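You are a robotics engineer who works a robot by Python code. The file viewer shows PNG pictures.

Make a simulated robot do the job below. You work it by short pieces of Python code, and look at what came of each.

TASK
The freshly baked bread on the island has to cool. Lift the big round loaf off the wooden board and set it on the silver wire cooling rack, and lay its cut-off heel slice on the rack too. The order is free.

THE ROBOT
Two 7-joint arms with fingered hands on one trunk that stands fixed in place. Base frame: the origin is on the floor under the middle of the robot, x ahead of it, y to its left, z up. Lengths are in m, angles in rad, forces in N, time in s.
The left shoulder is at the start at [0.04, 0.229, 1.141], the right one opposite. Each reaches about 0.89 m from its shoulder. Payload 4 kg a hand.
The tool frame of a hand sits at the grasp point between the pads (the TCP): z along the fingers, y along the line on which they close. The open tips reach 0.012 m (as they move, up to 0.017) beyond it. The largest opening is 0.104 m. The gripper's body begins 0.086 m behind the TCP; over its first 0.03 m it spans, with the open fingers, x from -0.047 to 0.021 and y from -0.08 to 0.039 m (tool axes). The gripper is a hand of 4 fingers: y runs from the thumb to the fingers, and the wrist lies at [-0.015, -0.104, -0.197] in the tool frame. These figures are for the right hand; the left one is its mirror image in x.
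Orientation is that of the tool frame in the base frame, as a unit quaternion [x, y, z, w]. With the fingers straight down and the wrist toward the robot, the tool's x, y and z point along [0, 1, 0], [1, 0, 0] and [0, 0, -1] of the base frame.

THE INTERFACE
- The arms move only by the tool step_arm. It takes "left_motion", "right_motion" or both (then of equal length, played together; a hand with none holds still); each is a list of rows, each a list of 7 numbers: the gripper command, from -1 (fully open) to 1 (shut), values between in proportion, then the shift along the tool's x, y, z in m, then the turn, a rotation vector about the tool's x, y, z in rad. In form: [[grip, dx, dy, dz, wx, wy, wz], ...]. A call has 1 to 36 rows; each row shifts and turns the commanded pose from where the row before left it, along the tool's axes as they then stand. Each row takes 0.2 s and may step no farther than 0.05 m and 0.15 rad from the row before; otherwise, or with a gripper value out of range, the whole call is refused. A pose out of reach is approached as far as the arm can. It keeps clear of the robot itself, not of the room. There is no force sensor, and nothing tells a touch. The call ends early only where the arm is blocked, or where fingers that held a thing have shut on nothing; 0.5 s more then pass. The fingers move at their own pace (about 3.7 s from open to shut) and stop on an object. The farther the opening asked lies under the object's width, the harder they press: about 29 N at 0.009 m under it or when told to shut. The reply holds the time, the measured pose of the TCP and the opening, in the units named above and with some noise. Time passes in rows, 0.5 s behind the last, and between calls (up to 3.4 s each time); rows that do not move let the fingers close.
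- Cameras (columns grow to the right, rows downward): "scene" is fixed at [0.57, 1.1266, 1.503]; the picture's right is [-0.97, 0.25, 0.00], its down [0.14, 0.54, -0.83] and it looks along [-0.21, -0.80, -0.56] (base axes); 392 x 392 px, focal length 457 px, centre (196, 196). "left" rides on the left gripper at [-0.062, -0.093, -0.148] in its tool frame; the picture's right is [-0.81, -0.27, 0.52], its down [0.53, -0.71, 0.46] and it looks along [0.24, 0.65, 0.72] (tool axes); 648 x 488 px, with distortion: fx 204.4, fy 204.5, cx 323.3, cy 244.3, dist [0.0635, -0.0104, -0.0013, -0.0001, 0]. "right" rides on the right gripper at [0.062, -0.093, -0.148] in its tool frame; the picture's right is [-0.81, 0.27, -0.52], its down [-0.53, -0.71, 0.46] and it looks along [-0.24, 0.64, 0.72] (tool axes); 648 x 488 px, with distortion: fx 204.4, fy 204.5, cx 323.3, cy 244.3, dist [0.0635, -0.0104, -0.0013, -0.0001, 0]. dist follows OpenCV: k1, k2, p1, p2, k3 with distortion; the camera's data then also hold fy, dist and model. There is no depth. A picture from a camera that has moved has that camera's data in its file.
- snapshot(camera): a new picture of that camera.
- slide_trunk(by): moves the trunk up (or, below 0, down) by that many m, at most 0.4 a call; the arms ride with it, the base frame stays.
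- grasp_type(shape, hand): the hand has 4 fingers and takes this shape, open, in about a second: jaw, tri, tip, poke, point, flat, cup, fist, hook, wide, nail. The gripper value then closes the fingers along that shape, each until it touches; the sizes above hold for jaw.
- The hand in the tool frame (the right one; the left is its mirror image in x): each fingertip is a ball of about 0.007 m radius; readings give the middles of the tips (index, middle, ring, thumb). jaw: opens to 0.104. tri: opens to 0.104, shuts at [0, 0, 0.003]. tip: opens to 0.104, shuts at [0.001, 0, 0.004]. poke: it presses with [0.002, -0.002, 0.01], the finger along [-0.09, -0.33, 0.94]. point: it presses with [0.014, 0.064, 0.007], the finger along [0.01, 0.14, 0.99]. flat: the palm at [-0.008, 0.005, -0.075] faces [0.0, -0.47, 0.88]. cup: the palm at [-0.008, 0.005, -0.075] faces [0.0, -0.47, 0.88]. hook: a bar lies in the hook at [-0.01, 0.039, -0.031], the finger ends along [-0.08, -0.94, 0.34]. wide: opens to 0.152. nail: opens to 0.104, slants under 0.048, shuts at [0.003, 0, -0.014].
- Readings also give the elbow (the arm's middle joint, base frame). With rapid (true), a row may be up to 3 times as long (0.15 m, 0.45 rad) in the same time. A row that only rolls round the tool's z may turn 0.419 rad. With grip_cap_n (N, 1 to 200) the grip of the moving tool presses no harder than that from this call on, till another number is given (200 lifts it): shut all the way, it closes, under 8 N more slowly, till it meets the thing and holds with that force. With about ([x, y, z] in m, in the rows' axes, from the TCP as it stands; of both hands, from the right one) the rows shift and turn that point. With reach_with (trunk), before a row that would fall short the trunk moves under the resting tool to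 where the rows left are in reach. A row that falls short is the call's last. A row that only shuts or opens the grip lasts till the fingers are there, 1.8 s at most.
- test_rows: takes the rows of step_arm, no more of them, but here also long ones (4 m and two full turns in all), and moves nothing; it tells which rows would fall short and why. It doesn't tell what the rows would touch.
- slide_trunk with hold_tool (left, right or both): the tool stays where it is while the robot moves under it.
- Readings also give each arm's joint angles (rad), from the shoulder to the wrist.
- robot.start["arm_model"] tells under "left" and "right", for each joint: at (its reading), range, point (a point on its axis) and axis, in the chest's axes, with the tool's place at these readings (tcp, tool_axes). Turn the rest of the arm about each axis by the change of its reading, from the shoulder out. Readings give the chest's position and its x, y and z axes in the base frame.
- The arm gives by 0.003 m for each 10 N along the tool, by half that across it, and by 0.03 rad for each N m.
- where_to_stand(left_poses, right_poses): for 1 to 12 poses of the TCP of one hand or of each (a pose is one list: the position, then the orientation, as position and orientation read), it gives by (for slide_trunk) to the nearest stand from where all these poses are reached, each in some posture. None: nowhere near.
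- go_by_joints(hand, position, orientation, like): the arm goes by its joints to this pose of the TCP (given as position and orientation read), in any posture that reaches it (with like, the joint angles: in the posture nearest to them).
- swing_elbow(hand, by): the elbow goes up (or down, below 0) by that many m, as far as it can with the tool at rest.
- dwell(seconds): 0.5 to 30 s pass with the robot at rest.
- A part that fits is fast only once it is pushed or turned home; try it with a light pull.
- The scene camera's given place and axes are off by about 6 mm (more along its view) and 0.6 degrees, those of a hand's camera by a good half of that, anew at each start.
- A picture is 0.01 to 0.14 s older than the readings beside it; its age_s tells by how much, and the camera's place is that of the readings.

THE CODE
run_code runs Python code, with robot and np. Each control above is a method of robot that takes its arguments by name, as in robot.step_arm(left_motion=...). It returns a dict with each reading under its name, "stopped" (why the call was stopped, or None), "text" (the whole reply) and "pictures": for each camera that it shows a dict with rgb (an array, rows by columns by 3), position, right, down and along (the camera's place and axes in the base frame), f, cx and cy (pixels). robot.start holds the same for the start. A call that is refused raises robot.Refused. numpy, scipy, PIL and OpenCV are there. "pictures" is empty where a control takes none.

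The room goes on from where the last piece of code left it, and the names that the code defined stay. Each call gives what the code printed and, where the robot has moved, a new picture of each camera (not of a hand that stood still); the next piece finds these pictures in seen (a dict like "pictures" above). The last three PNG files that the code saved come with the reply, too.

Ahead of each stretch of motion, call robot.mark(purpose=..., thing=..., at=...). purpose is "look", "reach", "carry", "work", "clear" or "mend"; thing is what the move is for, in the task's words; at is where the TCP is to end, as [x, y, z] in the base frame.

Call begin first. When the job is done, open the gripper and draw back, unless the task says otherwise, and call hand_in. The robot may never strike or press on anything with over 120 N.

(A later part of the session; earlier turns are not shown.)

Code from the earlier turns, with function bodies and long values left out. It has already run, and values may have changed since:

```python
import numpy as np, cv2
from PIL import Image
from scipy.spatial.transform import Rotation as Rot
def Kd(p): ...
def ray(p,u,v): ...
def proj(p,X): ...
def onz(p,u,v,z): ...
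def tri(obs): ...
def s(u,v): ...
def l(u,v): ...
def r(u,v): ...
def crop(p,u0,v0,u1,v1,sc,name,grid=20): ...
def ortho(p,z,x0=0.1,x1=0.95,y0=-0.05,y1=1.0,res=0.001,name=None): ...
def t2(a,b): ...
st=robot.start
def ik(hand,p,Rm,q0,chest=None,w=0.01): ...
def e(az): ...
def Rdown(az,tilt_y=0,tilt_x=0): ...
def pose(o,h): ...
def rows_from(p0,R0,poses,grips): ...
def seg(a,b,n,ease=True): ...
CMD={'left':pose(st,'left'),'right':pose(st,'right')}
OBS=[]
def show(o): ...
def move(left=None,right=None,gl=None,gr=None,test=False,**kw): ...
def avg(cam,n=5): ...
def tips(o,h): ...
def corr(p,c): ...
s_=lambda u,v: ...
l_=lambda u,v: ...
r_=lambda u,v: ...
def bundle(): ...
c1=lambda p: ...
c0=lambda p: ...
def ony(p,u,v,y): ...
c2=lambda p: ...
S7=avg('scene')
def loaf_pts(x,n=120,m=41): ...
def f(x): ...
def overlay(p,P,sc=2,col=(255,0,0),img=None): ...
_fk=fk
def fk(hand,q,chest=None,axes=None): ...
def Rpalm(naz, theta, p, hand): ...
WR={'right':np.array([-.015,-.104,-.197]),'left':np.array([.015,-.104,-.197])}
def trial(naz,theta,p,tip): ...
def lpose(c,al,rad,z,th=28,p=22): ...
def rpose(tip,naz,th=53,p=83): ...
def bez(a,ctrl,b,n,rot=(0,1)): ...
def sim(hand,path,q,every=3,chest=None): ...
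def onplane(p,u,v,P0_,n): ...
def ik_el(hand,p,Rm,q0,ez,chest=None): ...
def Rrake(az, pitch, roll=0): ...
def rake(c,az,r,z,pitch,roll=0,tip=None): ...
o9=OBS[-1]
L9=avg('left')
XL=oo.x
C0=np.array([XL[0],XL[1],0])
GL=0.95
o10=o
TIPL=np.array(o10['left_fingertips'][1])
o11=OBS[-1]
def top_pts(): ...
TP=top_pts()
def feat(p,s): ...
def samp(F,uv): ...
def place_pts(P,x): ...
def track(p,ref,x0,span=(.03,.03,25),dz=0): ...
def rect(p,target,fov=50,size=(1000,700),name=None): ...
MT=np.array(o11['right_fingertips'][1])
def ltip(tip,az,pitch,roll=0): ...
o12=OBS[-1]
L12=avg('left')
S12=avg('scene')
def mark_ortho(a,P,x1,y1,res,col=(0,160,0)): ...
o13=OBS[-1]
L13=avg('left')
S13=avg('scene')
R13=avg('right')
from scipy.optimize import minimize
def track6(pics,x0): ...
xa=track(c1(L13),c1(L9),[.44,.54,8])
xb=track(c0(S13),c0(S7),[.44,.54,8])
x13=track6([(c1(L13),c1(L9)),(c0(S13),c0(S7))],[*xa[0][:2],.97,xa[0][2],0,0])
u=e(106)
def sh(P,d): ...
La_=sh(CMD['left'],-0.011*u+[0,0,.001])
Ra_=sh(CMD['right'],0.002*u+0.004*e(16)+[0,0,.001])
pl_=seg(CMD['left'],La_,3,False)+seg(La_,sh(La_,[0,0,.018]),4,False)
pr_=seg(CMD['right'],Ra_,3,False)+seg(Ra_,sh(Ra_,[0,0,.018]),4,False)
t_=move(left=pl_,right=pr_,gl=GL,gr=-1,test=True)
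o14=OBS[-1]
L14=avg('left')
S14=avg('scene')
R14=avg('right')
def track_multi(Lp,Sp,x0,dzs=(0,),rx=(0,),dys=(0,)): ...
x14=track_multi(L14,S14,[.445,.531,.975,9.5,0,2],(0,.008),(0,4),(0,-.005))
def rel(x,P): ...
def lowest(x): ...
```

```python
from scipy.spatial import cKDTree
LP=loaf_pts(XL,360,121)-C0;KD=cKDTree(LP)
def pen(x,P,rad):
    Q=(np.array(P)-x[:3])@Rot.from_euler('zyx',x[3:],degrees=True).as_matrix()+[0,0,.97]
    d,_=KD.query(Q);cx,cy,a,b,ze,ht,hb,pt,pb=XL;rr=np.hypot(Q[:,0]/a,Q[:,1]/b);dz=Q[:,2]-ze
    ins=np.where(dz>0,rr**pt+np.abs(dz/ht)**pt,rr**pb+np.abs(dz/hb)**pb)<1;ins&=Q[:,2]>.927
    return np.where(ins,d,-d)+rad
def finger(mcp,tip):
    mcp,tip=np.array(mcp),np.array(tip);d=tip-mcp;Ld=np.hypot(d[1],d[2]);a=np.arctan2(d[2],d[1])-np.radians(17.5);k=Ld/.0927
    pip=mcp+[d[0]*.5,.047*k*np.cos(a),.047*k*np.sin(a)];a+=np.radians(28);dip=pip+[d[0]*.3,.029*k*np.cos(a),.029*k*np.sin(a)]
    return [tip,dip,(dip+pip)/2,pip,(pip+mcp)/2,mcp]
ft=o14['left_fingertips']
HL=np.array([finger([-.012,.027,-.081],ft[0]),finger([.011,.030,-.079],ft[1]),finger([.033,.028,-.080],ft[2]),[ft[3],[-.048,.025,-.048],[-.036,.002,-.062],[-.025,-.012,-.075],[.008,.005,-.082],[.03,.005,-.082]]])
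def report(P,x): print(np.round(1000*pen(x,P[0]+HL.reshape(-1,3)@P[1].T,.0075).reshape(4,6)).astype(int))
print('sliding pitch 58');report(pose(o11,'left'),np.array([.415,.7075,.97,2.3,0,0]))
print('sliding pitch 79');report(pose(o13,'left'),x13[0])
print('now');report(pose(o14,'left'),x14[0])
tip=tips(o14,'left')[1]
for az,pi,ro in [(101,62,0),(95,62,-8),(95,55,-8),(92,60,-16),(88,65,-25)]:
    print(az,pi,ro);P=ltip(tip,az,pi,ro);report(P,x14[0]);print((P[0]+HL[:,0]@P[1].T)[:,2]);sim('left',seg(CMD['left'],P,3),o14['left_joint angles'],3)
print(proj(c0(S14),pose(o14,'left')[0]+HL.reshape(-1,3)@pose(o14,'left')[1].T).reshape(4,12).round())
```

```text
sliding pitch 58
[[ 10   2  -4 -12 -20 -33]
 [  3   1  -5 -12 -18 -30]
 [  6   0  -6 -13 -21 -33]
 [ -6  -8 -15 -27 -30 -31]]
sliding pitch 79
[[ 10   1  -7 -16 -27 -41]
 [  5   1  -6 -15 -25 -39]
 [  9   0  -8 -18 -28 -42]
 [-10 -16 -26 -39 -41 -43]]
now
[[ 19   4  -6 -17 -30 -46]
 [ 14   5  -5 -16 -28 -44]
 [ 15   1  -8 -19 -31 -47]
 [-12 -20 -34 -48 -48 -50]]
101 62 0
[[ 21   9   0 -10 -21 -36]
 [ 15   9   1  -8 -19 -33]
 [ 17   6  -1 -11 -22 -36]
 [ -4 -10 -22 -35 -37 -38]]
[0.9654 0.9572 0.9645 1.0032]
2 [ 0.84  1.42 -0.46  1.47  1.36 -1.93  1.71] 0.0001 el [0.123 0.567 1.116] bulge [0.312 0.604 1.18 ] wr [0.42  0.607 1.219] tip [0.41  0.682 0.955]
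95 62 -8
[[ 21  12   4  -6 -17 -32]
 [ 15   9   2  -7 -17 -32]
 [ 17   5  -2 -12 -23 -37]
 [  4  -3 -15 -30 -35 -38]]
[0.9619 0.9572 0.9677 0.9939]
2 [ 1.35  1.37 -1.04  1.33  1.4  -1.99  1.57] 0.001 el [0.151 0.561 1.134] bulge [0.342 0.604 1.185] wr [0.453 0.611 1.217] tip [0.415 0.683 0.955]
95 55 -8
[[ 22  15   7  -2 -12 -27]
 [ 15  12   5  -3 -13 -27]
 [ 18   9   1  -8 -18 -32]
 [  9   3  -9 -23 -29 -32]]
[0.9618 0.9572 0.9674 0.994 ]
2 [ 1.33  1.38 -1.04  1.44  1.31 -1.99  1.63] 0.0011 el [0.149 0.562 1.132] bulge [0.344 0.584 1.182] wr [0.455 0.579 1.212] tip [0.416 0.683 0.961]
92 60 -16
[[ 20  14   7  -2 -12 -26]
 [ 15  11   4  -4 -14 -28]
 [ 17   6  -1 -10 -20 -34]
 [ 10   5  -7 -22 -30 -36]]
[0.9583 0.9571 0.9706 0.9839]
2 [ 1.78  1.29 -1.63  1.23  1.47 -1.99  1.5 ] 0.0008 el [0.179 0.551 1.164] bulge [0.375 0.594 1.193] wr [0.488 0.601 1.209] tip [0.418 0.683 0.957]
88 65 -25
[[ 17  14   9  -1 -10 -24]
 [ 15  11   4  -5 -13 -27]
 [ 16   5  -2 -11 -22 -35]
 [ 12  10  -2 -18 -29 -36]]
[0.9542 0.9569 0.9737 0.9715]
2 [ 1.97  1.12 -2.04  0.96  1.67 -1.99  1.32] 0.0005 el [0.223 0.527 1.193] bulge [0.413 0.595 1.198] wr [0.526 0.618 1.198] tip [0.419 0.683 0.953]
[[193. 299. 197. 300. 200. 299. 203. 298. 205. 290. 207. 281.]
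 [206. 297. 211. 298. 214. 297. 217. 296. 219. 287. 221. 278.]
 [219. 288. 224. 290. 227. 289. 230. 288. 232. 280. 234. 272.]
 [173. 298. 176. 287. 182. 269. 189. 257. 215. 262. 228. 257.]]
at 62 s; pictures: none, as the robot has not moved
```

```python
def about(P,pt,rv,d=(0,0,0)):
    Rm=Rot.from_rotvec(rv).as_matrix();return (Rm@(P[0]-pt)+pt+np.array(d,float),Rm@P[1])
tipc=CMD['left'][0]+CMD['left'][1]@TIPL
Lw=ltip(tipc-0.005*u+[0,0,.001],95,50,0)
rp=CMD['right'][0]+CMD['right'][1]@MT-0.02*u+[0,0,.01]
rv=(Rot.from_rotvec(-np.radians(5)*u)*Rot.from_rotvec(-np.radians(5)*e(16))).as_rotvec()
Rw=about(CMD['right'],rp,rv,-0.004*u+[0,0,.004])
report((Lw[0]+[-.001,.003,-.001],Lw[1]),x14[0]);print(rel(x14[0],Rw[0]+np.array(o14['right_fingertips'])@Rw[1].T),Rw[0]+Rw[1]@WR['right'])
pl_=[ltip(tipc+t*(-0.005*u+[0,0,.001]),101-6*t,79-29*t,0) for t in np.arange(1,9)/8]
pr_=[about(CMD['right'],rp,rv*t,t*(-0.004*u+[0,0,.004])) for t in np.arange(1,9)/8]
sim('left',pl_,o14['left_joint angles'],4);sim('right',pr_,o14['right_joint angles'],4)
t_=move(left=pl_,right=pr_,gl=GL,gr=-1,test=True)
if 'every row is in reach' in t_['text']:
    robot.mark(purpose='carry',thing='loaf',at=list(pl_[-1][0]))
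    o=move(left=pl_,right=pr_,gl=GL,gr=-1)
    o15=o;L15=avg('left');S15=avg('scene');R15=avg('right')
    x15=track_multi(L15,S15,x14[0]+[0,-.007,.002,0,-2,0],(0,.006),(0,),(0,-.006));print(x15)
    print(rel(x15[0],tips(o,'left')));print(rel(x15[0],tips(o,'right')));print('low',lowest(x15[0]));report(pose(o,'left'),x15[0])
    V=rect(c2(R15),[.45,.48,.96],70,name='b.png');crop(S15,95,165,275,345,6,'c.png')
```

```text
[[ 29  22  15   5  -7 -22]
 [ 18  19  13   4  -6 -20]
 [ 20  15   9   0 -10 -24]
 [ 13   5  -6 -19 -23 -25]]
[[ 0.0143 -0.0737  0.9489]
 [-0.0013 -0.0597  0.9354]
 [-0.0244 -0.0617  0.9356]
 [ 0.0234 -0.1156  0.9823]] [0.4478 0.2208 1.0413]
3 [ 0.83  1.42 -0.46  1.46  1.41 -1.92  1.66] 0.0 el [0.122 0.567 1.116] bulge [0.31  0.607 1.18 ] wr [0.418 0.612 1.22 ] tip [0.414 0.676 0.952]
7 [ 0.82  1.42 -0.51  1.66  1.22 -1.94  1.74] 0.0 el [0.122 0.567 1.114] bulge [0.316 0.564 1.173] wr [0.424 0.545 1.209] tip [0.417 0.673 0.966]
3 [ 1.28 -0.35 -1.51  1.   -0.76  0.26 -1.34] 0.0 el [ 0.355 -0.081  1.049] bulge [0.427 0.107 1.035] wr [0.452 0.22  1.033] tip [0.463 0.479 0.942]
7 [ 1.33 -0.35 -1.57  1.03 -0.77  0.22 -1.3 ] 0.0 el [ 0.36  -0.083  1.063] bulge [0.426 0.107 1.047] wr [0.448 0.22  1.042] tip [0.465 0.477 0.943]
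every row is in reach
left fingertips at the last pose, as now bent (base frame): [[0.445, 0.624, 0.965], [0.421, 0.625, 0.957], [0.398, 0.618, 0.964], [0.485, 0.625, 1.004]]
right fingertips at the last pose, as now bent (base frame): [[0.482, 0.466, 0.954], [0.462, 0.475, 0.942], [0.439, 0.466, 0.942], [0.506, 0.429, 0.985]]
t 64.4 stopped None
left [0.4366 0.5704 0.9849] err [-0.0002  0.0013 -0.0017] rot err [0.0014 0.0014 0.0042] w 0.0018 elbow [0.1073, 0.5682, 1.1188]
   q [0.834, 1.424, -0.522, 1.663, 1.22, -1.941, 1.745] tips [[-0.0124, 0.0579, 0.0001], [0.0094, 0.0626, 0.0067], [0.0331, 0.0569, 0.0017], [-0.054, 0.0411, -0.0345]]
right [0.4525 0.4392 1.0396] err [-0.0006 -0.0048 -0.0055] rot err [-0.0226  0.0067 -0.0031] w 0.0957 elbow [0.3497, -0.0879, 1.0712]
   q [1.365, -0.326, -1.606, 1.066, -0.764, 0.201, -1.253] tips [[0.0123, 0.0963, -0.0251], [-0.0109, 0.1062, -0.0197], [-0.0331, 0.0973, -0.0251], [0.0401, 0.0561, -0.0465]]
chest [0.0165, -0.0003, 1.1397] [0.0143, 0.0007, 0.9999]
(array([ 0.4487,  0.5229,  0.9731, 10.7812,  1.3429, -0.988 ]), np.float64(0.56))
[[ 0.0278  0.0986  0.9618]
 [ 0.0072  0.1054  0.9535]
 [-0.0168  0.1074  0.9596]
 [ 0.0667  0.0862  1.0011]]
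[[ 0.0159 -0.0696  0.9441]
 [-0.0016 -0.0548  0.9323]
 [-0.026  -0.057   0.9321]
 [ 0.0254 -0.1114  0.9758]]
low [0.5087 0.5638 0.928 ]
[[ 23  12   4  -6 -16 -30]
 [ 17  10   3  -6 -15 -29]
 [ 16   6  -1 -10 -19 -33]
 [  4  -2 -12 -25 -30 -33]]
at 64 s; pictures: scene, right, left, b.png, c.png
```

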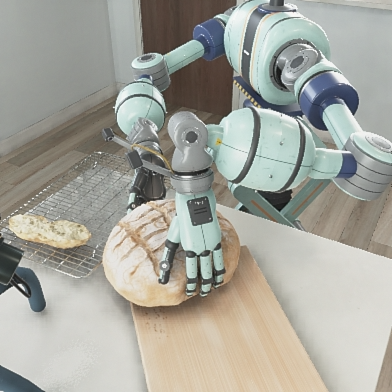

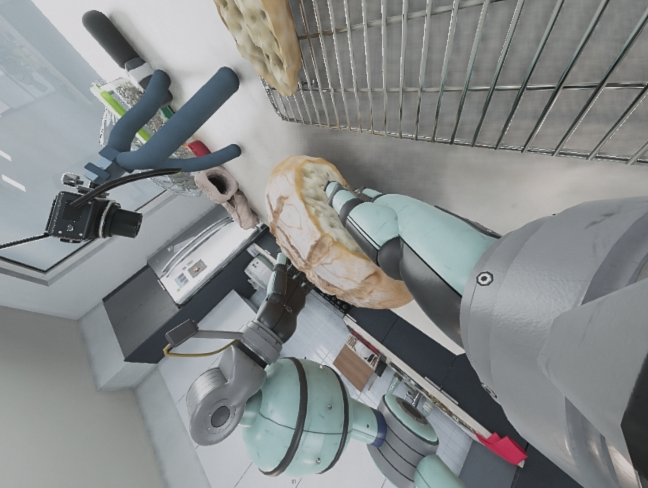

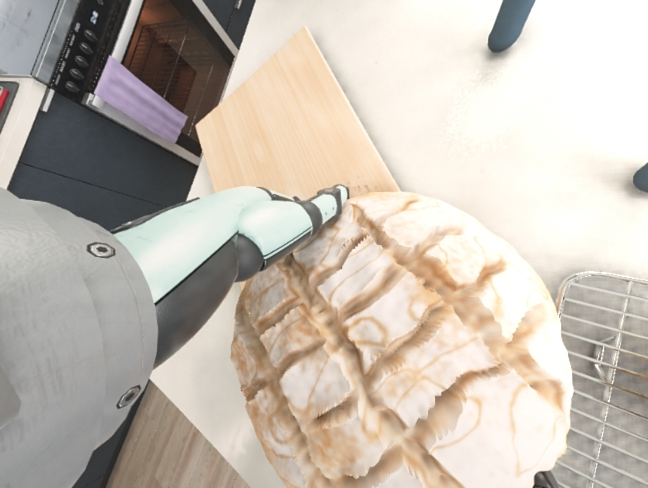

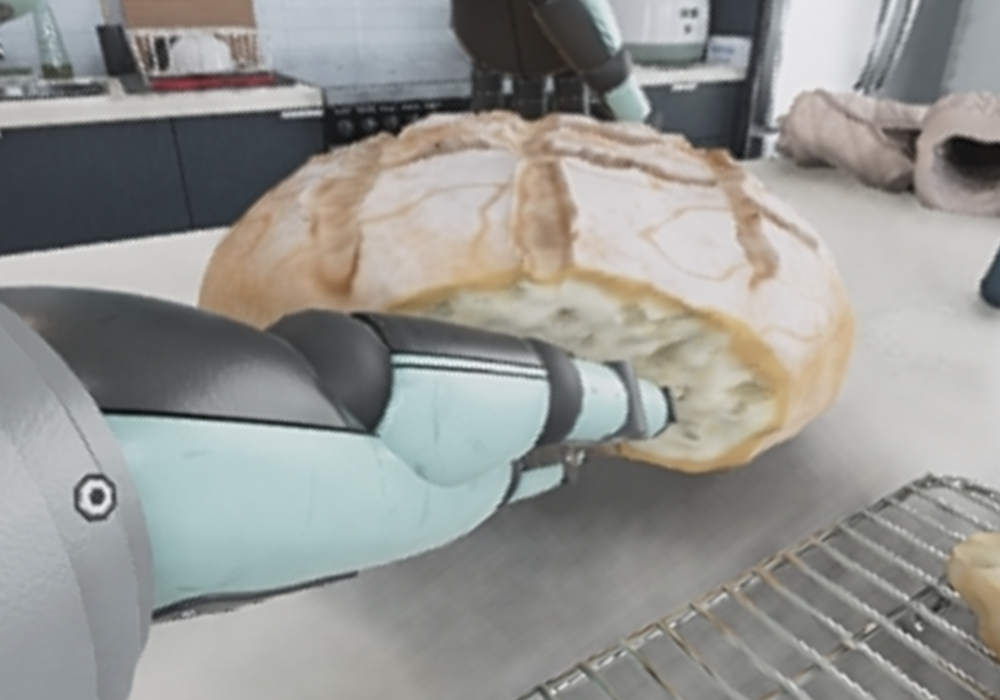

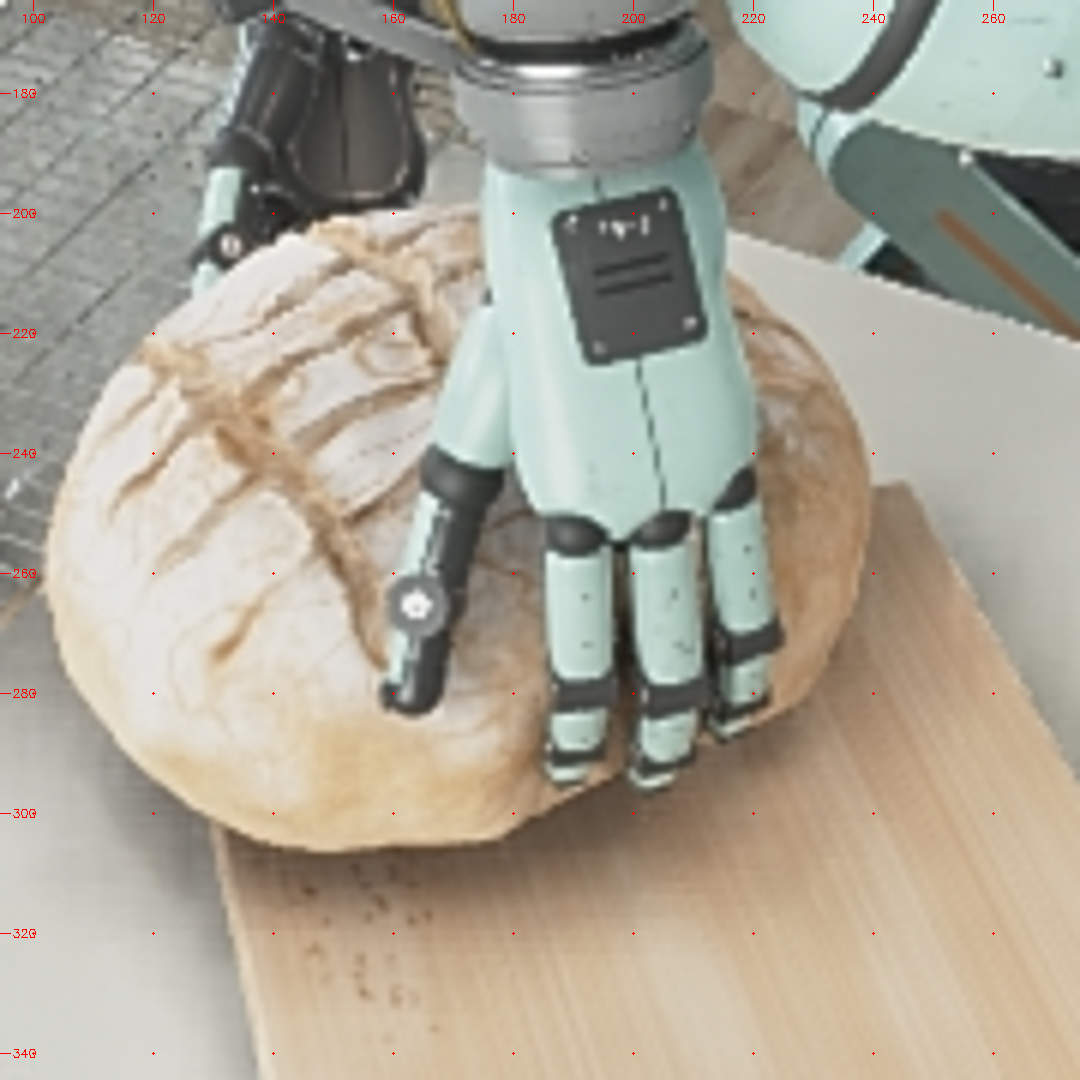

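```python
def defl(o,h):
    tl=o['chest axes'][2][0];cp=np.array(o['chest position'])+[.0153,0,0]
    CAx=(Rot.from_rotvec([0,.0134,0]).as_matrix()@np.array(o['chest axes']).T).T
    p,M,_=_fk(h,o[h+'_joint angles'],cp,CAx);pm,Mm=pose(o,h)
    return np.r_[pm-p,Rot.from_matrix(Mm@M.T).as_rotvec()]*1000
for h in ('left','right'):
    for n,oo_ in (('st',st),('9',o9),('10',o10),('11',o11),('12',o12),('13',o13),('14',o14),('15',o15)): print(h,n,np.round(defl(oo_,h),1))
def world(x): return (loaf_pts(XL)-C0-[0,0,.97])@Rot.from_euler('zyx',x[3:],degrees=True).as_matrix().T+x[:3]
ims=[overlay(c0(Sx),world(x),5)[180*5:330*5,90*5:260*5] for Sx,x in ((S13,x13[0]),(S15,x15[0]))]
Image.fromarray(np.hstack(ims)).save('a.png')
ims=[overlay(rect(c2(Rx),[.46,.48,.955],70),world(x),1)[80:600] for Rx,x in ((R13,x13[0]),(R15,x15[0]))]
Image.fromarray(np.vstack(ims)).save('b.png')
Image.fromarray(overlay(c1(L15),world(x15[0]),3)[450:,600:1800]).save('c.png')
```

```text
left st [-0.7  0.8 -1.4  0.5  0.7 -1.1]
left 9 [ 1.  -1.4 -0.7 -0.2 -0.5  0.2]
left 10 [ 1.5 -1.  -0.7  2.1  1.5  1.1]
left 11 [-0.8 -1.4 -0.   1.7  0.9  2. ]
left 12 [-0.1  0.5  0.8 -1.1 -0.6 -2.4]
left 13 [-0.5  0.3 -0.5  0.2  0.1  0.1]
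left 14 [-0.2  2.   0.4 -1.6  0.9 -1.4]
left 15 [ 0.2  0.  -1.2 -0.2 -0.7 -2.6]
right st [-0.2  1.9 -0.7  1.2 -2.2 -1.1]
right 9 [-0.2  0.3  0.7  1.4 -2.  -1.3]
right 10 [-0.2  0.3  0.7  1.2 -1.9 -1.3]
right 11 [ 1.2 -0.9  0.8 -1.2 -0.8 -1.2]
right 12 [ 0.3 -0.5 -0.9 -1.7  1.4 -0.9]
right 13 [-0.8 -0.8 -0.2  0.5  2.2  0.8]
right 14 [ 0.3  1.2 -0.   2.4  0.7 -0.1]
right 15 [-0.6  0.9 -0.7 -0.9 -1.4 -0.7]
at 64 s; pictures: a.png, b.png, c.png
```

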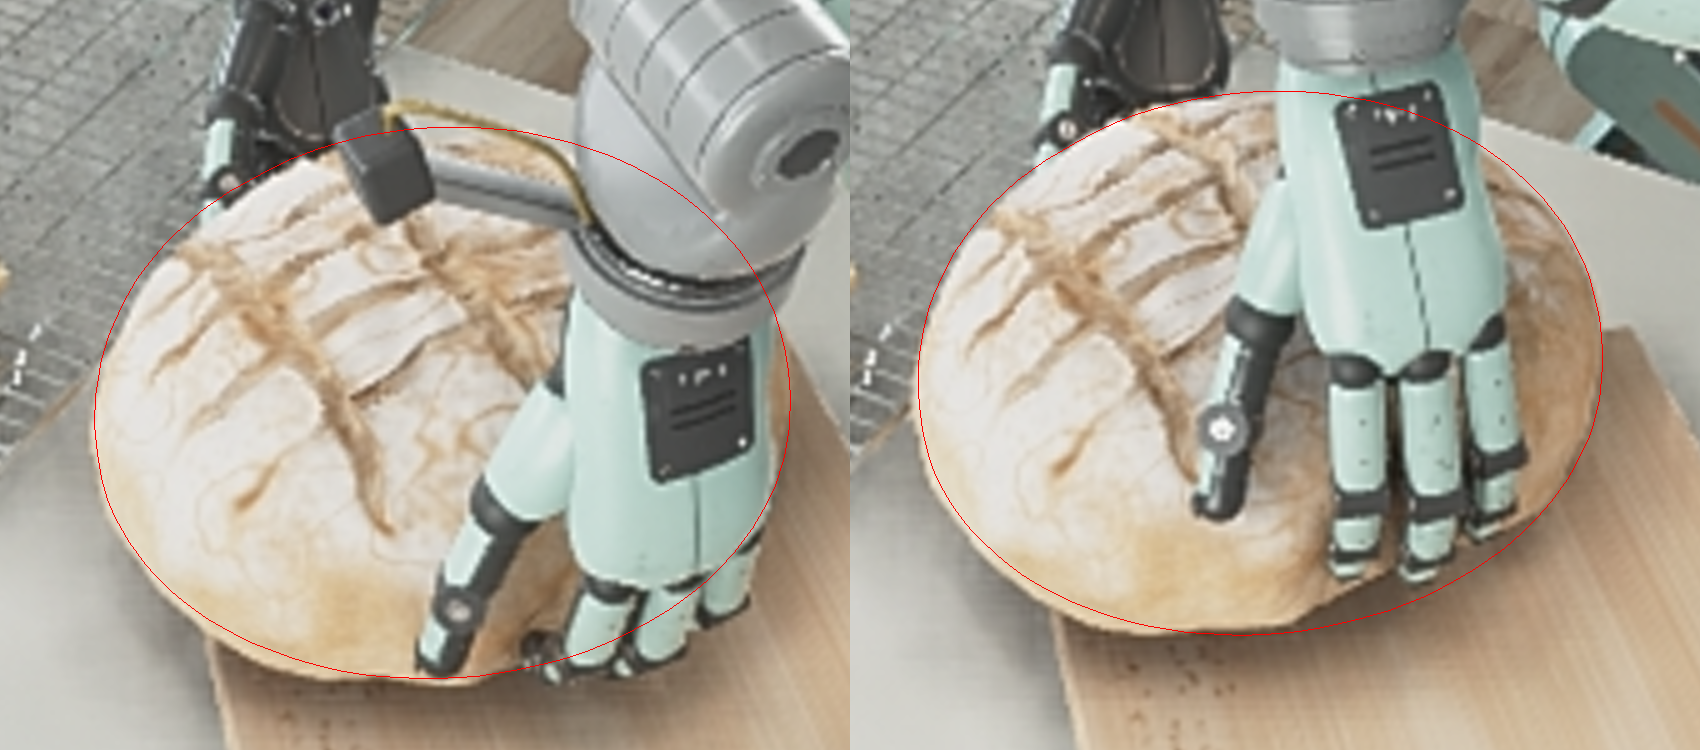

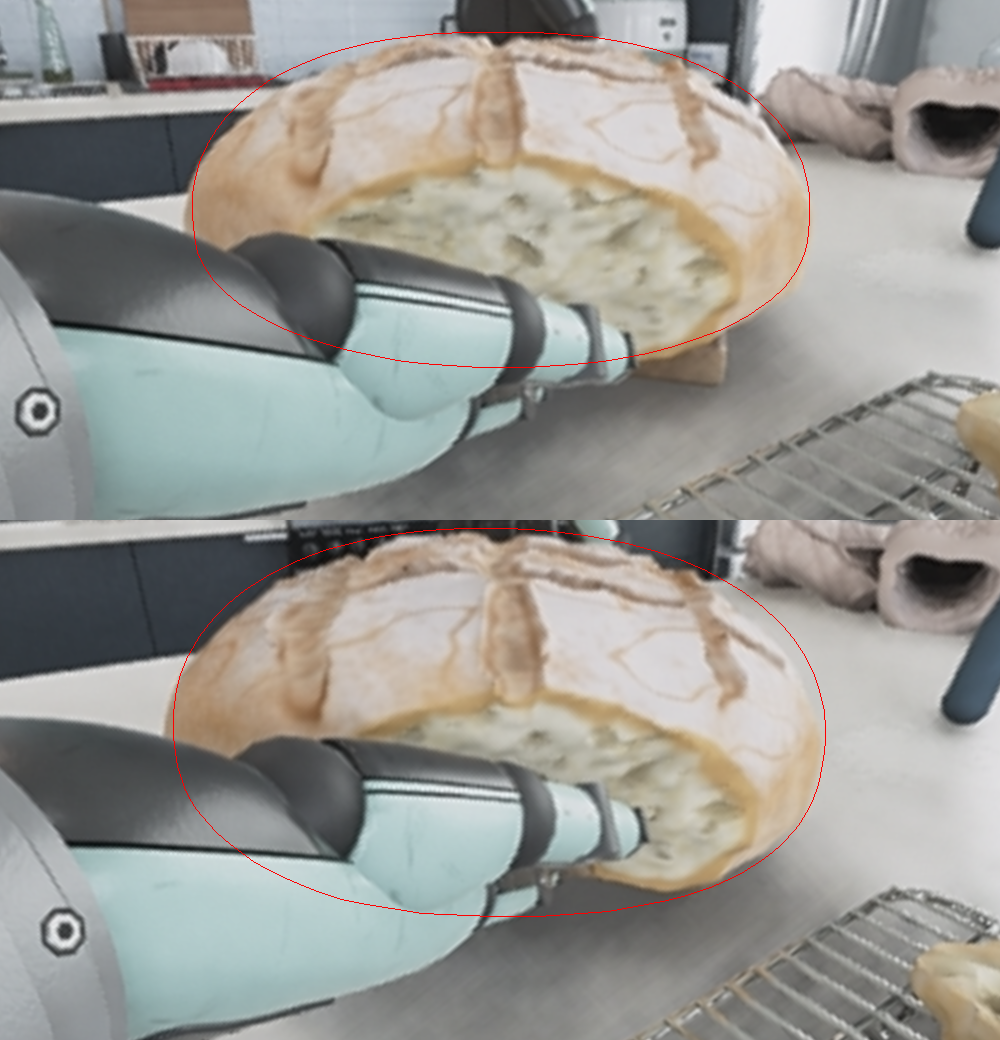

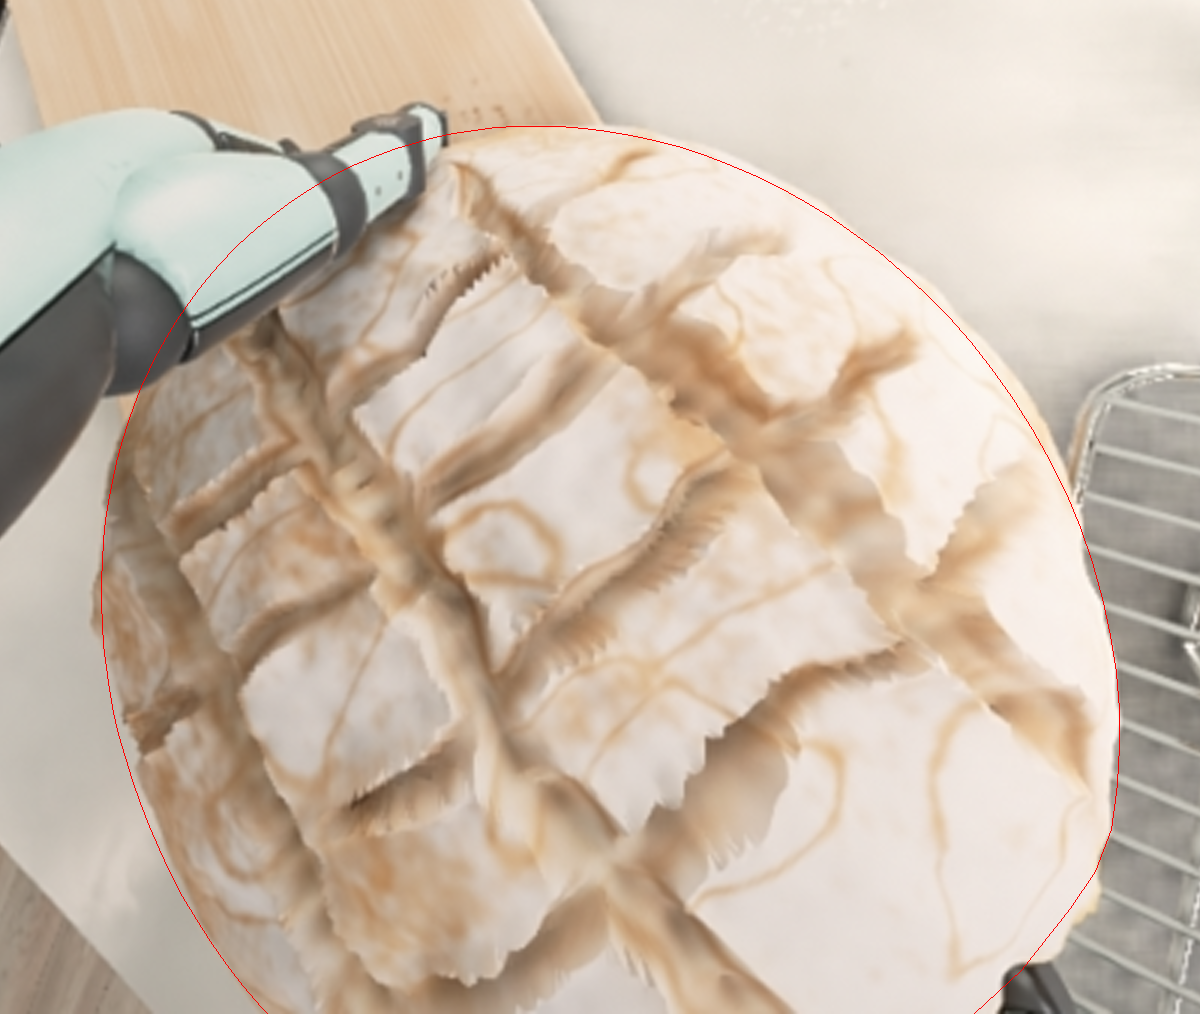

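```python
u=e(108);v=e(18)
t0=CMD['left'][0]+CMD['left'][1]@TIPL;print(t0)
t1=np.array([.411,.642,.9365]);tm=np.array([.413,.639,.947])
ts=np.arange(1,8)/7
pl_=[ltip((1-t)**2*t0+2*t*(1-t)*tm+t*t*t1,95+11*t,50+22*t,0) for t in ts]
RW3=rpose([.477,.468,.9225],108,60,74)
RW3a=rpose([.466,.474,.9245],105,59,76)
pr_=seg(CMD['right'],RW3a,4,False)+seg(RW3a,RW3,3,False)
q=sim('left',pl_,o15['left_joint angles'],7);sim('right',pr_,o15['right_joint angles'],7)
Lf=ltip([.430,.578,.9365],108,100,0)
q=sim('left',seg(pl_[-1],Lf,6),q,3);q=sim('left',seg(Lf,sh(Lf,[.09,-.26,.04]),9),q,3)
t_=move(left=pl_,right=pr_,gl=GL,gr=-1,test=True)
def look(o,x0,**k):
    Lp,Sp,Rp=avg('left'),avg('scene'),avg('right')
    x=track_multi(Lp,Sp,x0,**k);print(x)
    print(rel(x[0],tips(o,'left')));print(rel(x[0],tips(o,'right')));print('tips z',tips(o,'left')[:,2],tips(o,'right')[:,2]);print('low',lowest(x[0]));report(pose(o,'left'),x[0])
    Image.fromarray(overlay(rect(c2(Rp),x[0][:3]+[.015,-.04,-.02],75),world(x[0]),1)).save('b.png')
    c=proj(c0(Sp),x[0][:3])[0].astype(int);a=overlay(c0(Sp),world(x[0]),6)
    Image.fromarray(a[max(0,c[1]-85)*6:(c[1]+85)*6,max(0,c[0]-95)*6:(c[0]+95)*6]).save('c.png')
    return x[0],Lp,Sp,Rp
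if 'every row is in reach' in t_['text']:
    robot.mark(purpose='mend',thing='loaf',at=list(pl_[-1][0]))
    o16=move(left=pl_,right=pr_,gl=GL,gr=-1)
    x16,L16,S16,R16=look(o16,[.448,.528,.97,10.5,0,0],dzs=(0,-.004),rx=(0,3),dys=(0,-.006))
```

```text
[0.4219 0.6246 0.956 ]
6 [ 0.76  1.48 -0.47  1.34  1.56 -1.81  1.68] 0.0001 el [0.106 0.571 1.127] bulge [0.291 0.638 1.172] wr [0.401 0.66  1.201] tip [0.397 0.689 0.927]
6 [ 1.15 -0.36 -1.36  0.88 -0.74  0.44 -1.54] 0.0001 el [ 0.341 -0.08   1.014] bulge [0.438 0.097 1.   ] wr [0.48  0.204 1.001] tip [0.477 0.468 0.922]
2 [ 0.7   1.49 -0.46  1.25  1.81 -1.75  1.65] 0.0001 el [0.102 0.571 1.127] bulge [0.282 0.657 1.163] wr [0.391 0.689 1.186] tip [0.406 0.654 0.914]
5 [ 0.62  1.5  -0.46  1.18  2.07 -1.7   1.6 ] 0.0001 el [0.099 0.572 1.126] bulge [0.275 0.671 1.147] wr [0.381 0.712 1.16 ] tip [0.417 0.614 0.905]
2 [ 0.64  1.49 -0.46  1.43  2.08 -1.58  1.83] 0.0001 el [0.101 0.571 1.125] bulge [0.295 0.622 1.154] wr [0.408 0.635 1.172] tip [0.444 0.537 0.917]
5 [ 0.8   1.32 -0.47  1.65  1.93 -1.57  2.18] 0.0001 el [0.145 0.559 1.09 ] bulge [0.338 0.55  1.15 ] wr [0.445 0.529 1.188] tip [0.481 0.432 0.933]
8 [ 0.94  1.15 -0.54  1.73  1.81 -1.59  2.4 ] 0.0001 el [0.196 0.536 1.068] bulge [0.376 0.492 1.15 ] wr [0.471 0.452 1.2  ] tip [0.507 0.354 0.945]
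every row is in reach
left fingertips at the last pose, as now bent (base frame): [[0.432, 0.648, 0.947], [0.411, 0.641, 0.937], [0.388, 0.635, 0.946], [0.468, 0.672, 0.983]]
right fingertips at the last pose, as now bent (base frame): [[0.497, 0.458, 0.931], [0.474, 0.466, 0.922], [0.452, 0.457, 0.924], [0.524, 0.42, 0.956]]
t 66.4 stopped None
left [0.4322 0.6037 0.9862] err [ 0.0003 -0.0017  0.0001] rot err [ 0.0028 -0.0026  0.0031] w 0.0013 elbow [0.0917, 0.5671, 1.1276]
   q [0.728, 1.484, -0.44, 1.347, 1.564, -1.808, 1.691] tips [[-0.0128, 0.0569, -0.0006], [0.0091, 0.0642, 0.0072], [0.0325, 0.0565, 0.0018], [-0.054, 0.0411, -0.0345]]
right [0.473  0.4248 1.0212] err [-0.0039 -0.0023 -0.0012] rot err [-0.0054  0.0036  0.0044] w 0.0957 elbow [0.3335, -0.0864, 1.0296]
   q [1.19, -0.339, -1.44, 0.913, -0.586, 0.407, -1.593] tips [[0.0123, 0.0963, -0.0251], [-0.0107, 0.1055, -0.0192], [-0.0333, 0.0941, -0.0191], [0.0401, 0.0561, -0.0465]]
chest [0.0148, -0.0008, 1.1404] [0.0136, 0.0001, 0.9999]
(array([ 0.4497,  0.5286,  0.9695, 12.6816, -0.4237,  0.2356]), np.float64(0.65))
[[ 0.0251  0.117   0.9475]
 [ 0.0032  0.1183  0.9369]
 [-0.0202  0.1182  0.9463]
 [ 0.0672  0.1262  0.9827]]
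[[ 0.018  -0.0828  0.9295]
 [-0.0007 -0.0672  0.922 ]
 [-0.0251 -0.0666  0.9288]
 [ 0.031  -0.1276  0.9554]]
tips z [0.9473 0.9366 0.9457 0.9829] [0.929  0.9214 0.928  0.9549]
low [0.3843 0.4948 0.9258]
[[  1  -9 -17 -26 -35 -47]
 [ -2  -9 -16 -25 -33 -46]
 [  1 -10 -18 -27 -35 -48]
 [-19 -23 -30 -42 -46 -47]]
at 66 s; pictures: scene, right, left, b.png, c.png
```

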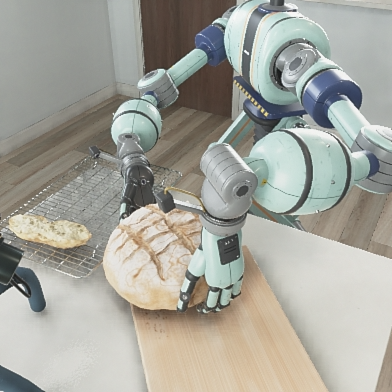

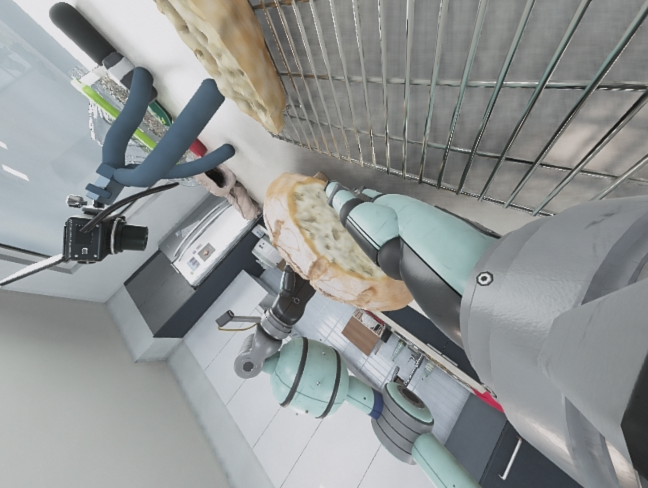

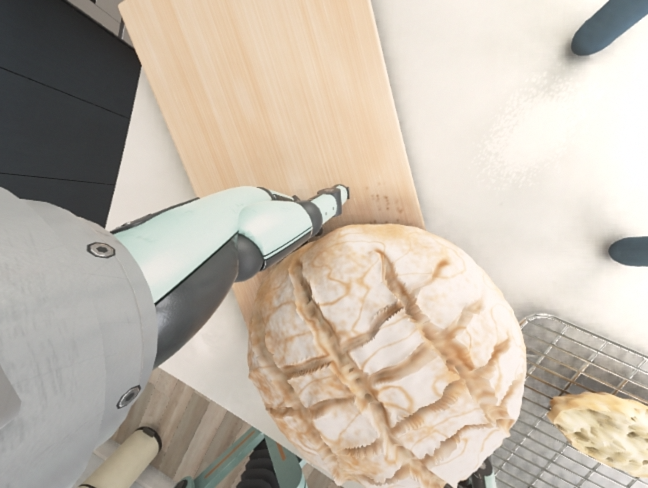

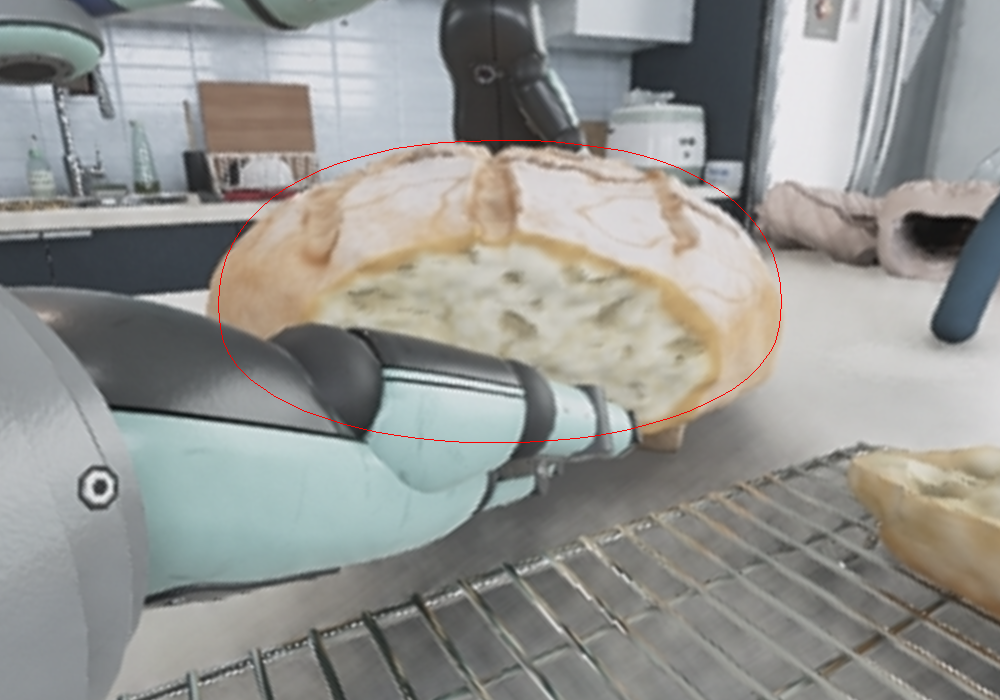

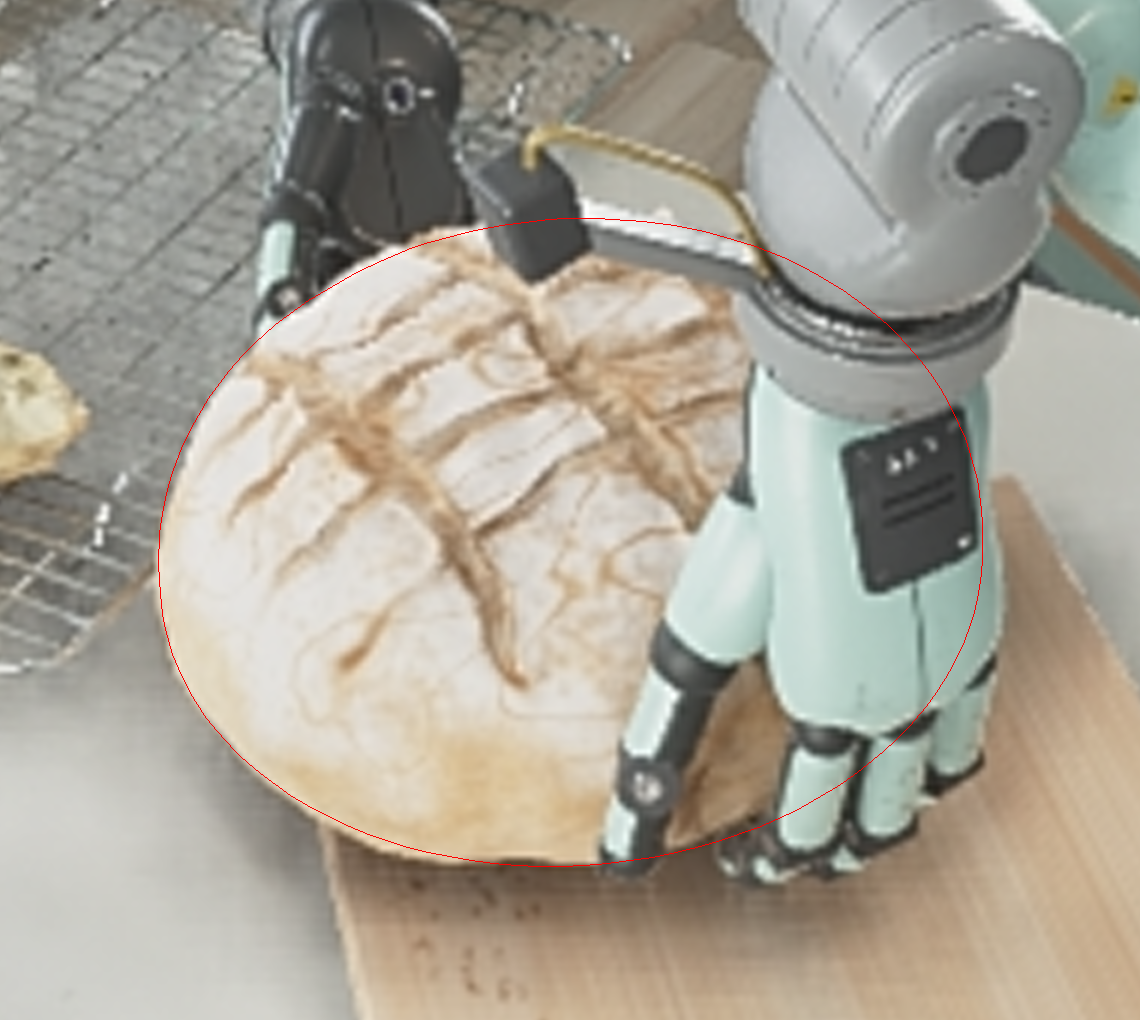

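```python
u=e(110);v=e(20)
t0=CMD['left'][0]+CMD['left'][1]@TIPL
ta=np.array([.4185,.640,.9355]);tb=np.array([.4315,.580,.938])
ts=np.arange(1,10)/9
pl_=[ltip(ta,106,74,0)]+[ltip(ta+(tb-ta)*[t,t,t**3],106,74+24*t,0) for t in ts]
RW4=sh(CMD['right'],[.005,0,0])
pr_=seg(CMD['right'],RW4,2,False)+[RW4]*8
t_=move(left=pl_,right=pr_,gl=GL,gr=-1,test=True)
if 'every row is in reach' in t_['text']:
    robot.mark(purpose='mend',thing='loaf',at=list(pl_[-1][0]))
    o17=move(left=pl_,right=pr_,gl=GL,gr=-1)
    xa=track(c0(avg('scene',2)),c0(S7),[.457,.495,12]);print(xa)
    x17,L17,S17,R17=look(o17,[*xa[0][:2],.972,xa[0][2],0,0],dzs=(0,.005),rx=(0,3),dys=(0,.005))
```

```text
every row is in reach
left fingertips at the last pose, as now bent (base frame): [[0.452, 0.592, 0.948], [0.432, 0.581, 0.938], [0.409, 0.576, 0.946], [0.484, 0.628, 0.974]]
right fingertips at the last pose, as now bent (base frame): [[0.502, 0.458, 0.931], [0.479, 0.467, 0.923], [0.456, 0.459, 0.93], [0.529, 0.42, 0.956]]
t 68.9 stopped None
left [0.4435 0.5732 0.9992] err [-0.0018  0.005  -0.0013] rot err [ 0.0102  0.0042 -0.0022] w 0.001 elbow [0.0954, 0.5676, 1.1122]
   q [0.606, 1.436, -0.323, 1.159, 1.932, -1.794, 1.599] tips [[-0.0128, 0.0569, -0.0006], [0.01, 0.0639, 0.0067], [0.033, 0.0571, 0.0008], [-0.054, 0.0411, -0.0345]]
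right [0.4819 0.4233 1.018 ] err [ 0.     -0.0038 -0.0044] rot err [-0.0261 -0.0055 -0.0038] w 0.0001 elbow [0.334, -0.087, 1.037]
   q [1.216, -0.335, -1.47, 0.894, -0.543, 0.41, -1.611] tips [[0.0121, 0.0977, -0.0245], [-0.0102, 0.1063, -0.0187], [-0.0322, 0.099, -0.0245], [0.0401, 0.0561, -0.0465]]
chest [0.0155, 0.0013, 1.1422] [0.0138, 0.0007, 0.9999]
(array([ 0.4571,  0.4949, 16.5176]), np.float64(0.53))
(array([ 0.4571,  0.4983,  0.9695, 16.6933, -0.2707,  4.1098]), np.float64(0.58))
[[ 0.033   0.0909  0.9398]
 [ 0.0095  0.0893  0.9315]
 [-0.0125  0.0962  0.9403]
 [ 0.0784  0.1123  0.9637]]
[[ 0.0247 -0.0621  0.928 ]
 [ 0.0076 -0.0463  0.9201]
 [-0.0163 -0.0469  0.9211]
 [ 0.0346 -0.1066  0.9584]]
tips z [0.9462 0.9371 0.9456 0.9729] [0.9245 0.917  0.9171 0.9523]
low [0.4508 0.4221 0.9213]
[[ 11   3  -4 -14 -27 -42]
 [  9   3  -3 -12 -24 -40]
 [ 13   4  -4 -14 -27 -42]
 [-11 -19 -31 -45 -44 -46]]
at 69 s; pictures: scene, right, left, b.png, c.png
```

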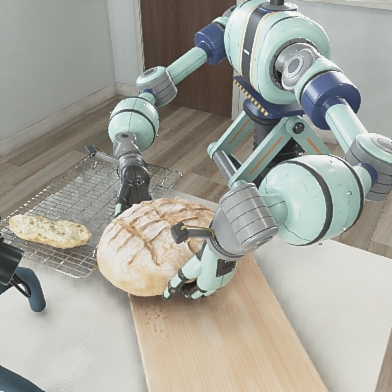

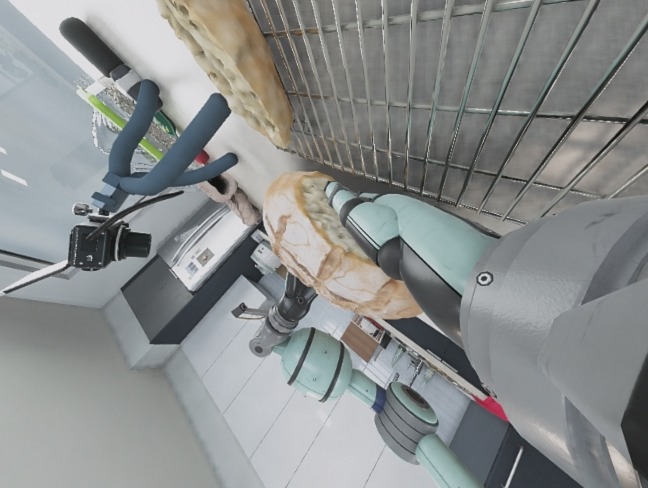

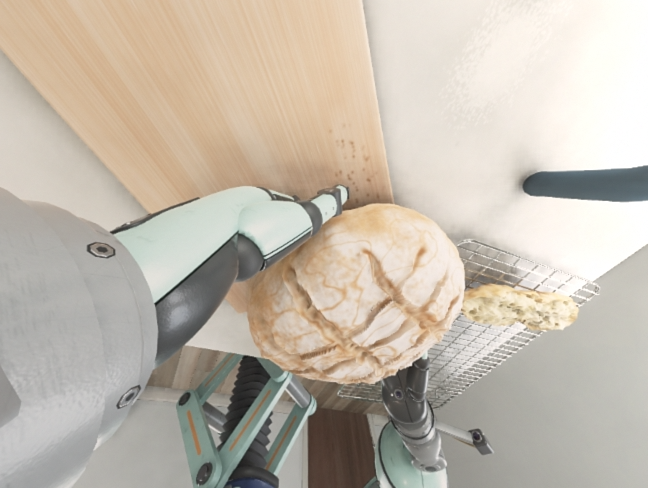

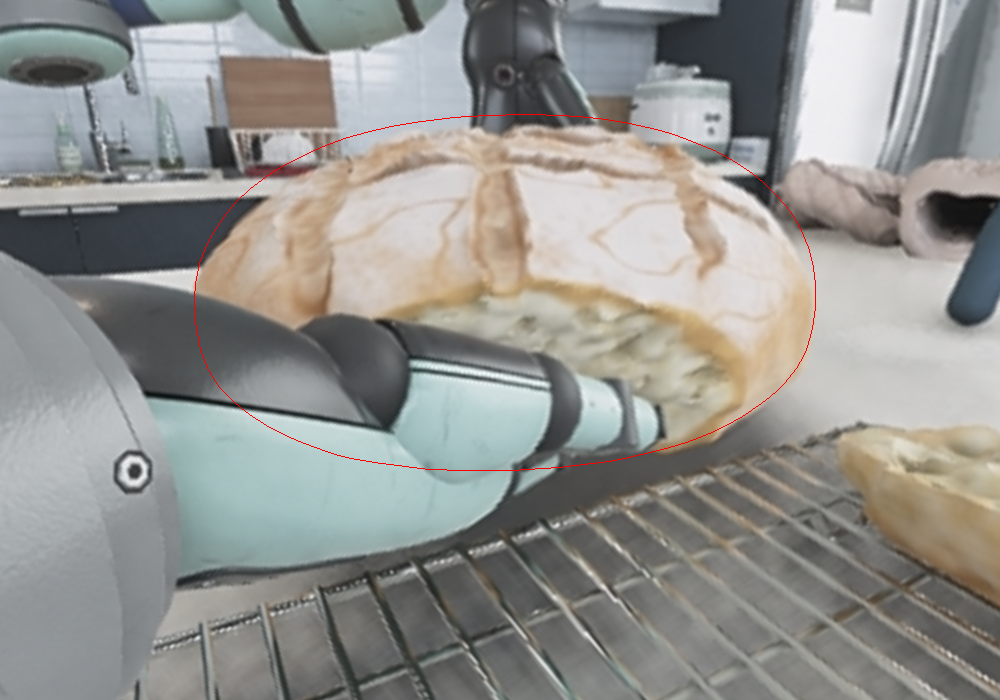

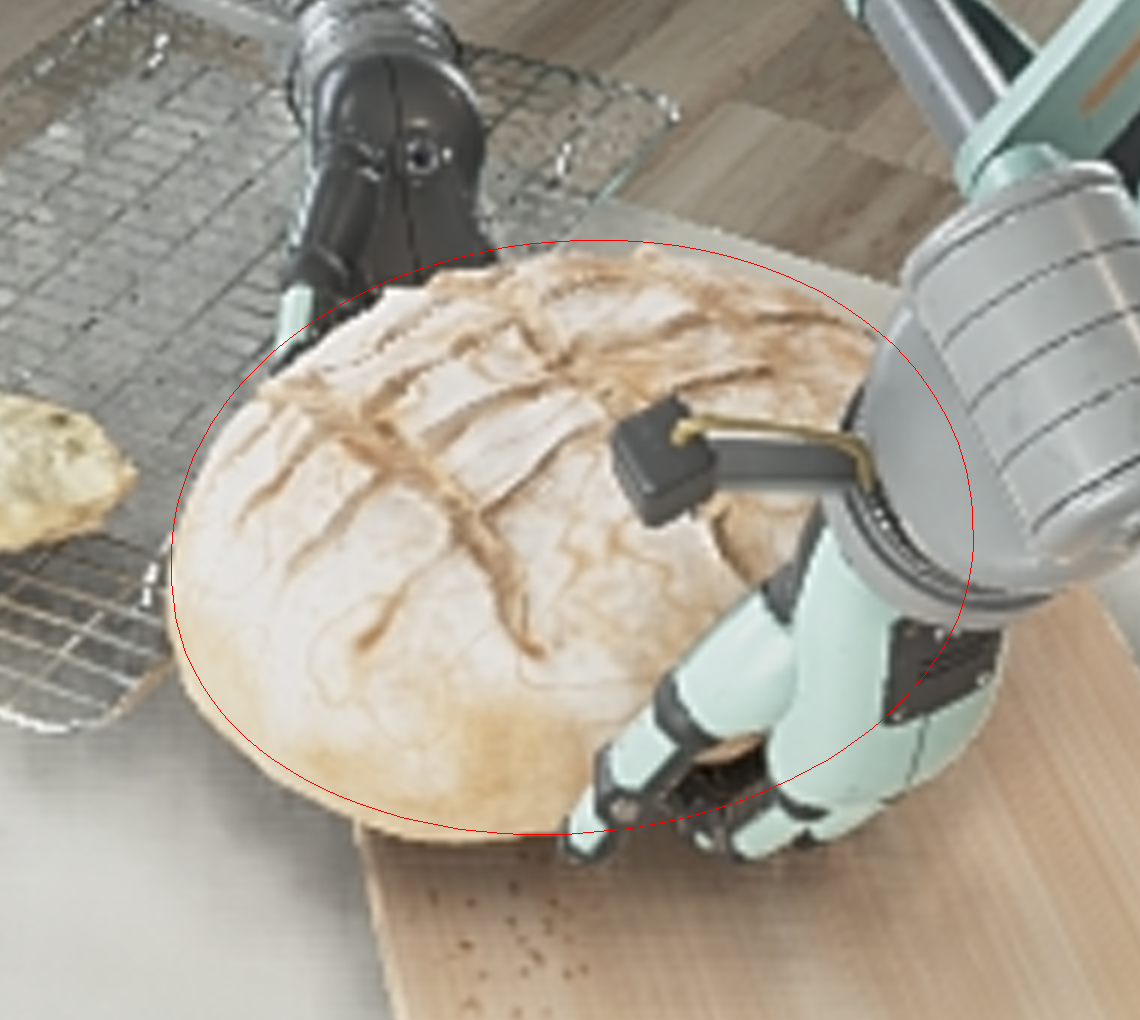

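```python
ax=e(109)
La_=sh(CMD['left'],-0.011*ax+[0,0,.001]);Ra_=sh(CMD['right'],[0,0,.003])
pl_=seg(CMD['left'],La_,2,False)+seg(La_,sh(La_,-0.003*ax+[0,0,.026]),6,False)
pr_=seg(CMD['right'],Ra_,2,False)+seg(Ra_,sh(Ra_,[0,0,.034]),6,False)
t_=move(left=pl_,right=pr_,gl=GL,gr=-1,test=True)
if 'every row is in reach' in t_['text']:
    robot.mark(purpose='carry',thing='loaf',at=list(pl_[-1][0]))
    o18=move(left=pl_,right=pr_,gl=GL,gr=-1)
    x18,L18,S18,R18=look(o18,x17+[.002,-.006,.015,0,0,-3],dzs=(0,.007,-.007),rx=(0,3),dys=(0,.005))
```

```text
every row is in reach
left fingertips at the last pose, as now bent (base frame): [[0.456, 0.578, 0.974], [0.436, 0.567, 0.966], [0.412, 0.564, 0.974], [0.488, 0.615, 1.001]]
right fingertips at the last pose, as now bent (base frame): [[0.502, 0.458, 0.967], [0.479, 0.467, 0.959], [0.459, 0.456, 0.959], [0.529, 0.42, 0.993]]
t 71.1 stopped None
left [0.4474 0.5592 1.0263] err [-0.0024  0.0042 -0.0012] rot err [ 0.0105  0.0026 -0.001 ] w 0.0022 elbow [0.0976, 0.57, 1.1174]
   q [0.667, 1.431, -0.311, 1.206, 1.922, -1.834, 1.679] tips [[-0.0143, 0.0572, -0.0002], [0.01, 0.0639, 0.0067], [0.0333, 0.0578, 0.0015], [-0.054, 0.0411, -0.0345]]
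right [0.4831 0.4229 1.0538] err [ 0.0012 -0.0042 -0.0056] rot err [-0.0325 -0.0082 -0.0007] w 0.096 elbow [0.3462, -0.0946, 1.0624]
   q [1.306, -0.318, -1.492, 0.948, -0.538, 0.379, -1.513] tips [[0.0128, 0.0964, -0.0243], [-0.01, 0.1049, -0.0185], [-0.0332, 0.097, -0.0235], [0.0401, 0.0561, -0.0465]]
chest [0.0159, 0.0013, 1.1422] [0.0142, 0.0006, 0.9999]
(array([ 0.4572,  0.4907,  0.9982, 16.335 , -7.4664,  2.4212]), np.float64(0.53))
[[ 0.0318  0.0853  0.9413]
 [ 0.0062  0.0847  0.936 ]
 [-0.0153  0.0904  0.9466]
 [ 0.078   0.1058  0.9627]]
[[ 0.0256 -0.0536  0.9287]
 [ 0.0071 -0.0374  0.9239]
 [-0.0175 -0.0375  0.9281]
 [ 0.0382 -0.0993  0.9534]]
tips z [0.9729 0.9642 0.9717 1.0001] [0.9615 0.9539 0.9547 0.9883]
low [0.3868 0.4662 0.9449]
[[ 16  10   3  -8 -21 -36]
 [ 14  10   5  -4 -17 -34]
 [ 21  14   4  -7 -20 -37]
 [ -6 -13 -25 -40 -40 -42]]
at 71 s; pictures: scene, right, left, b.png, c.png
```

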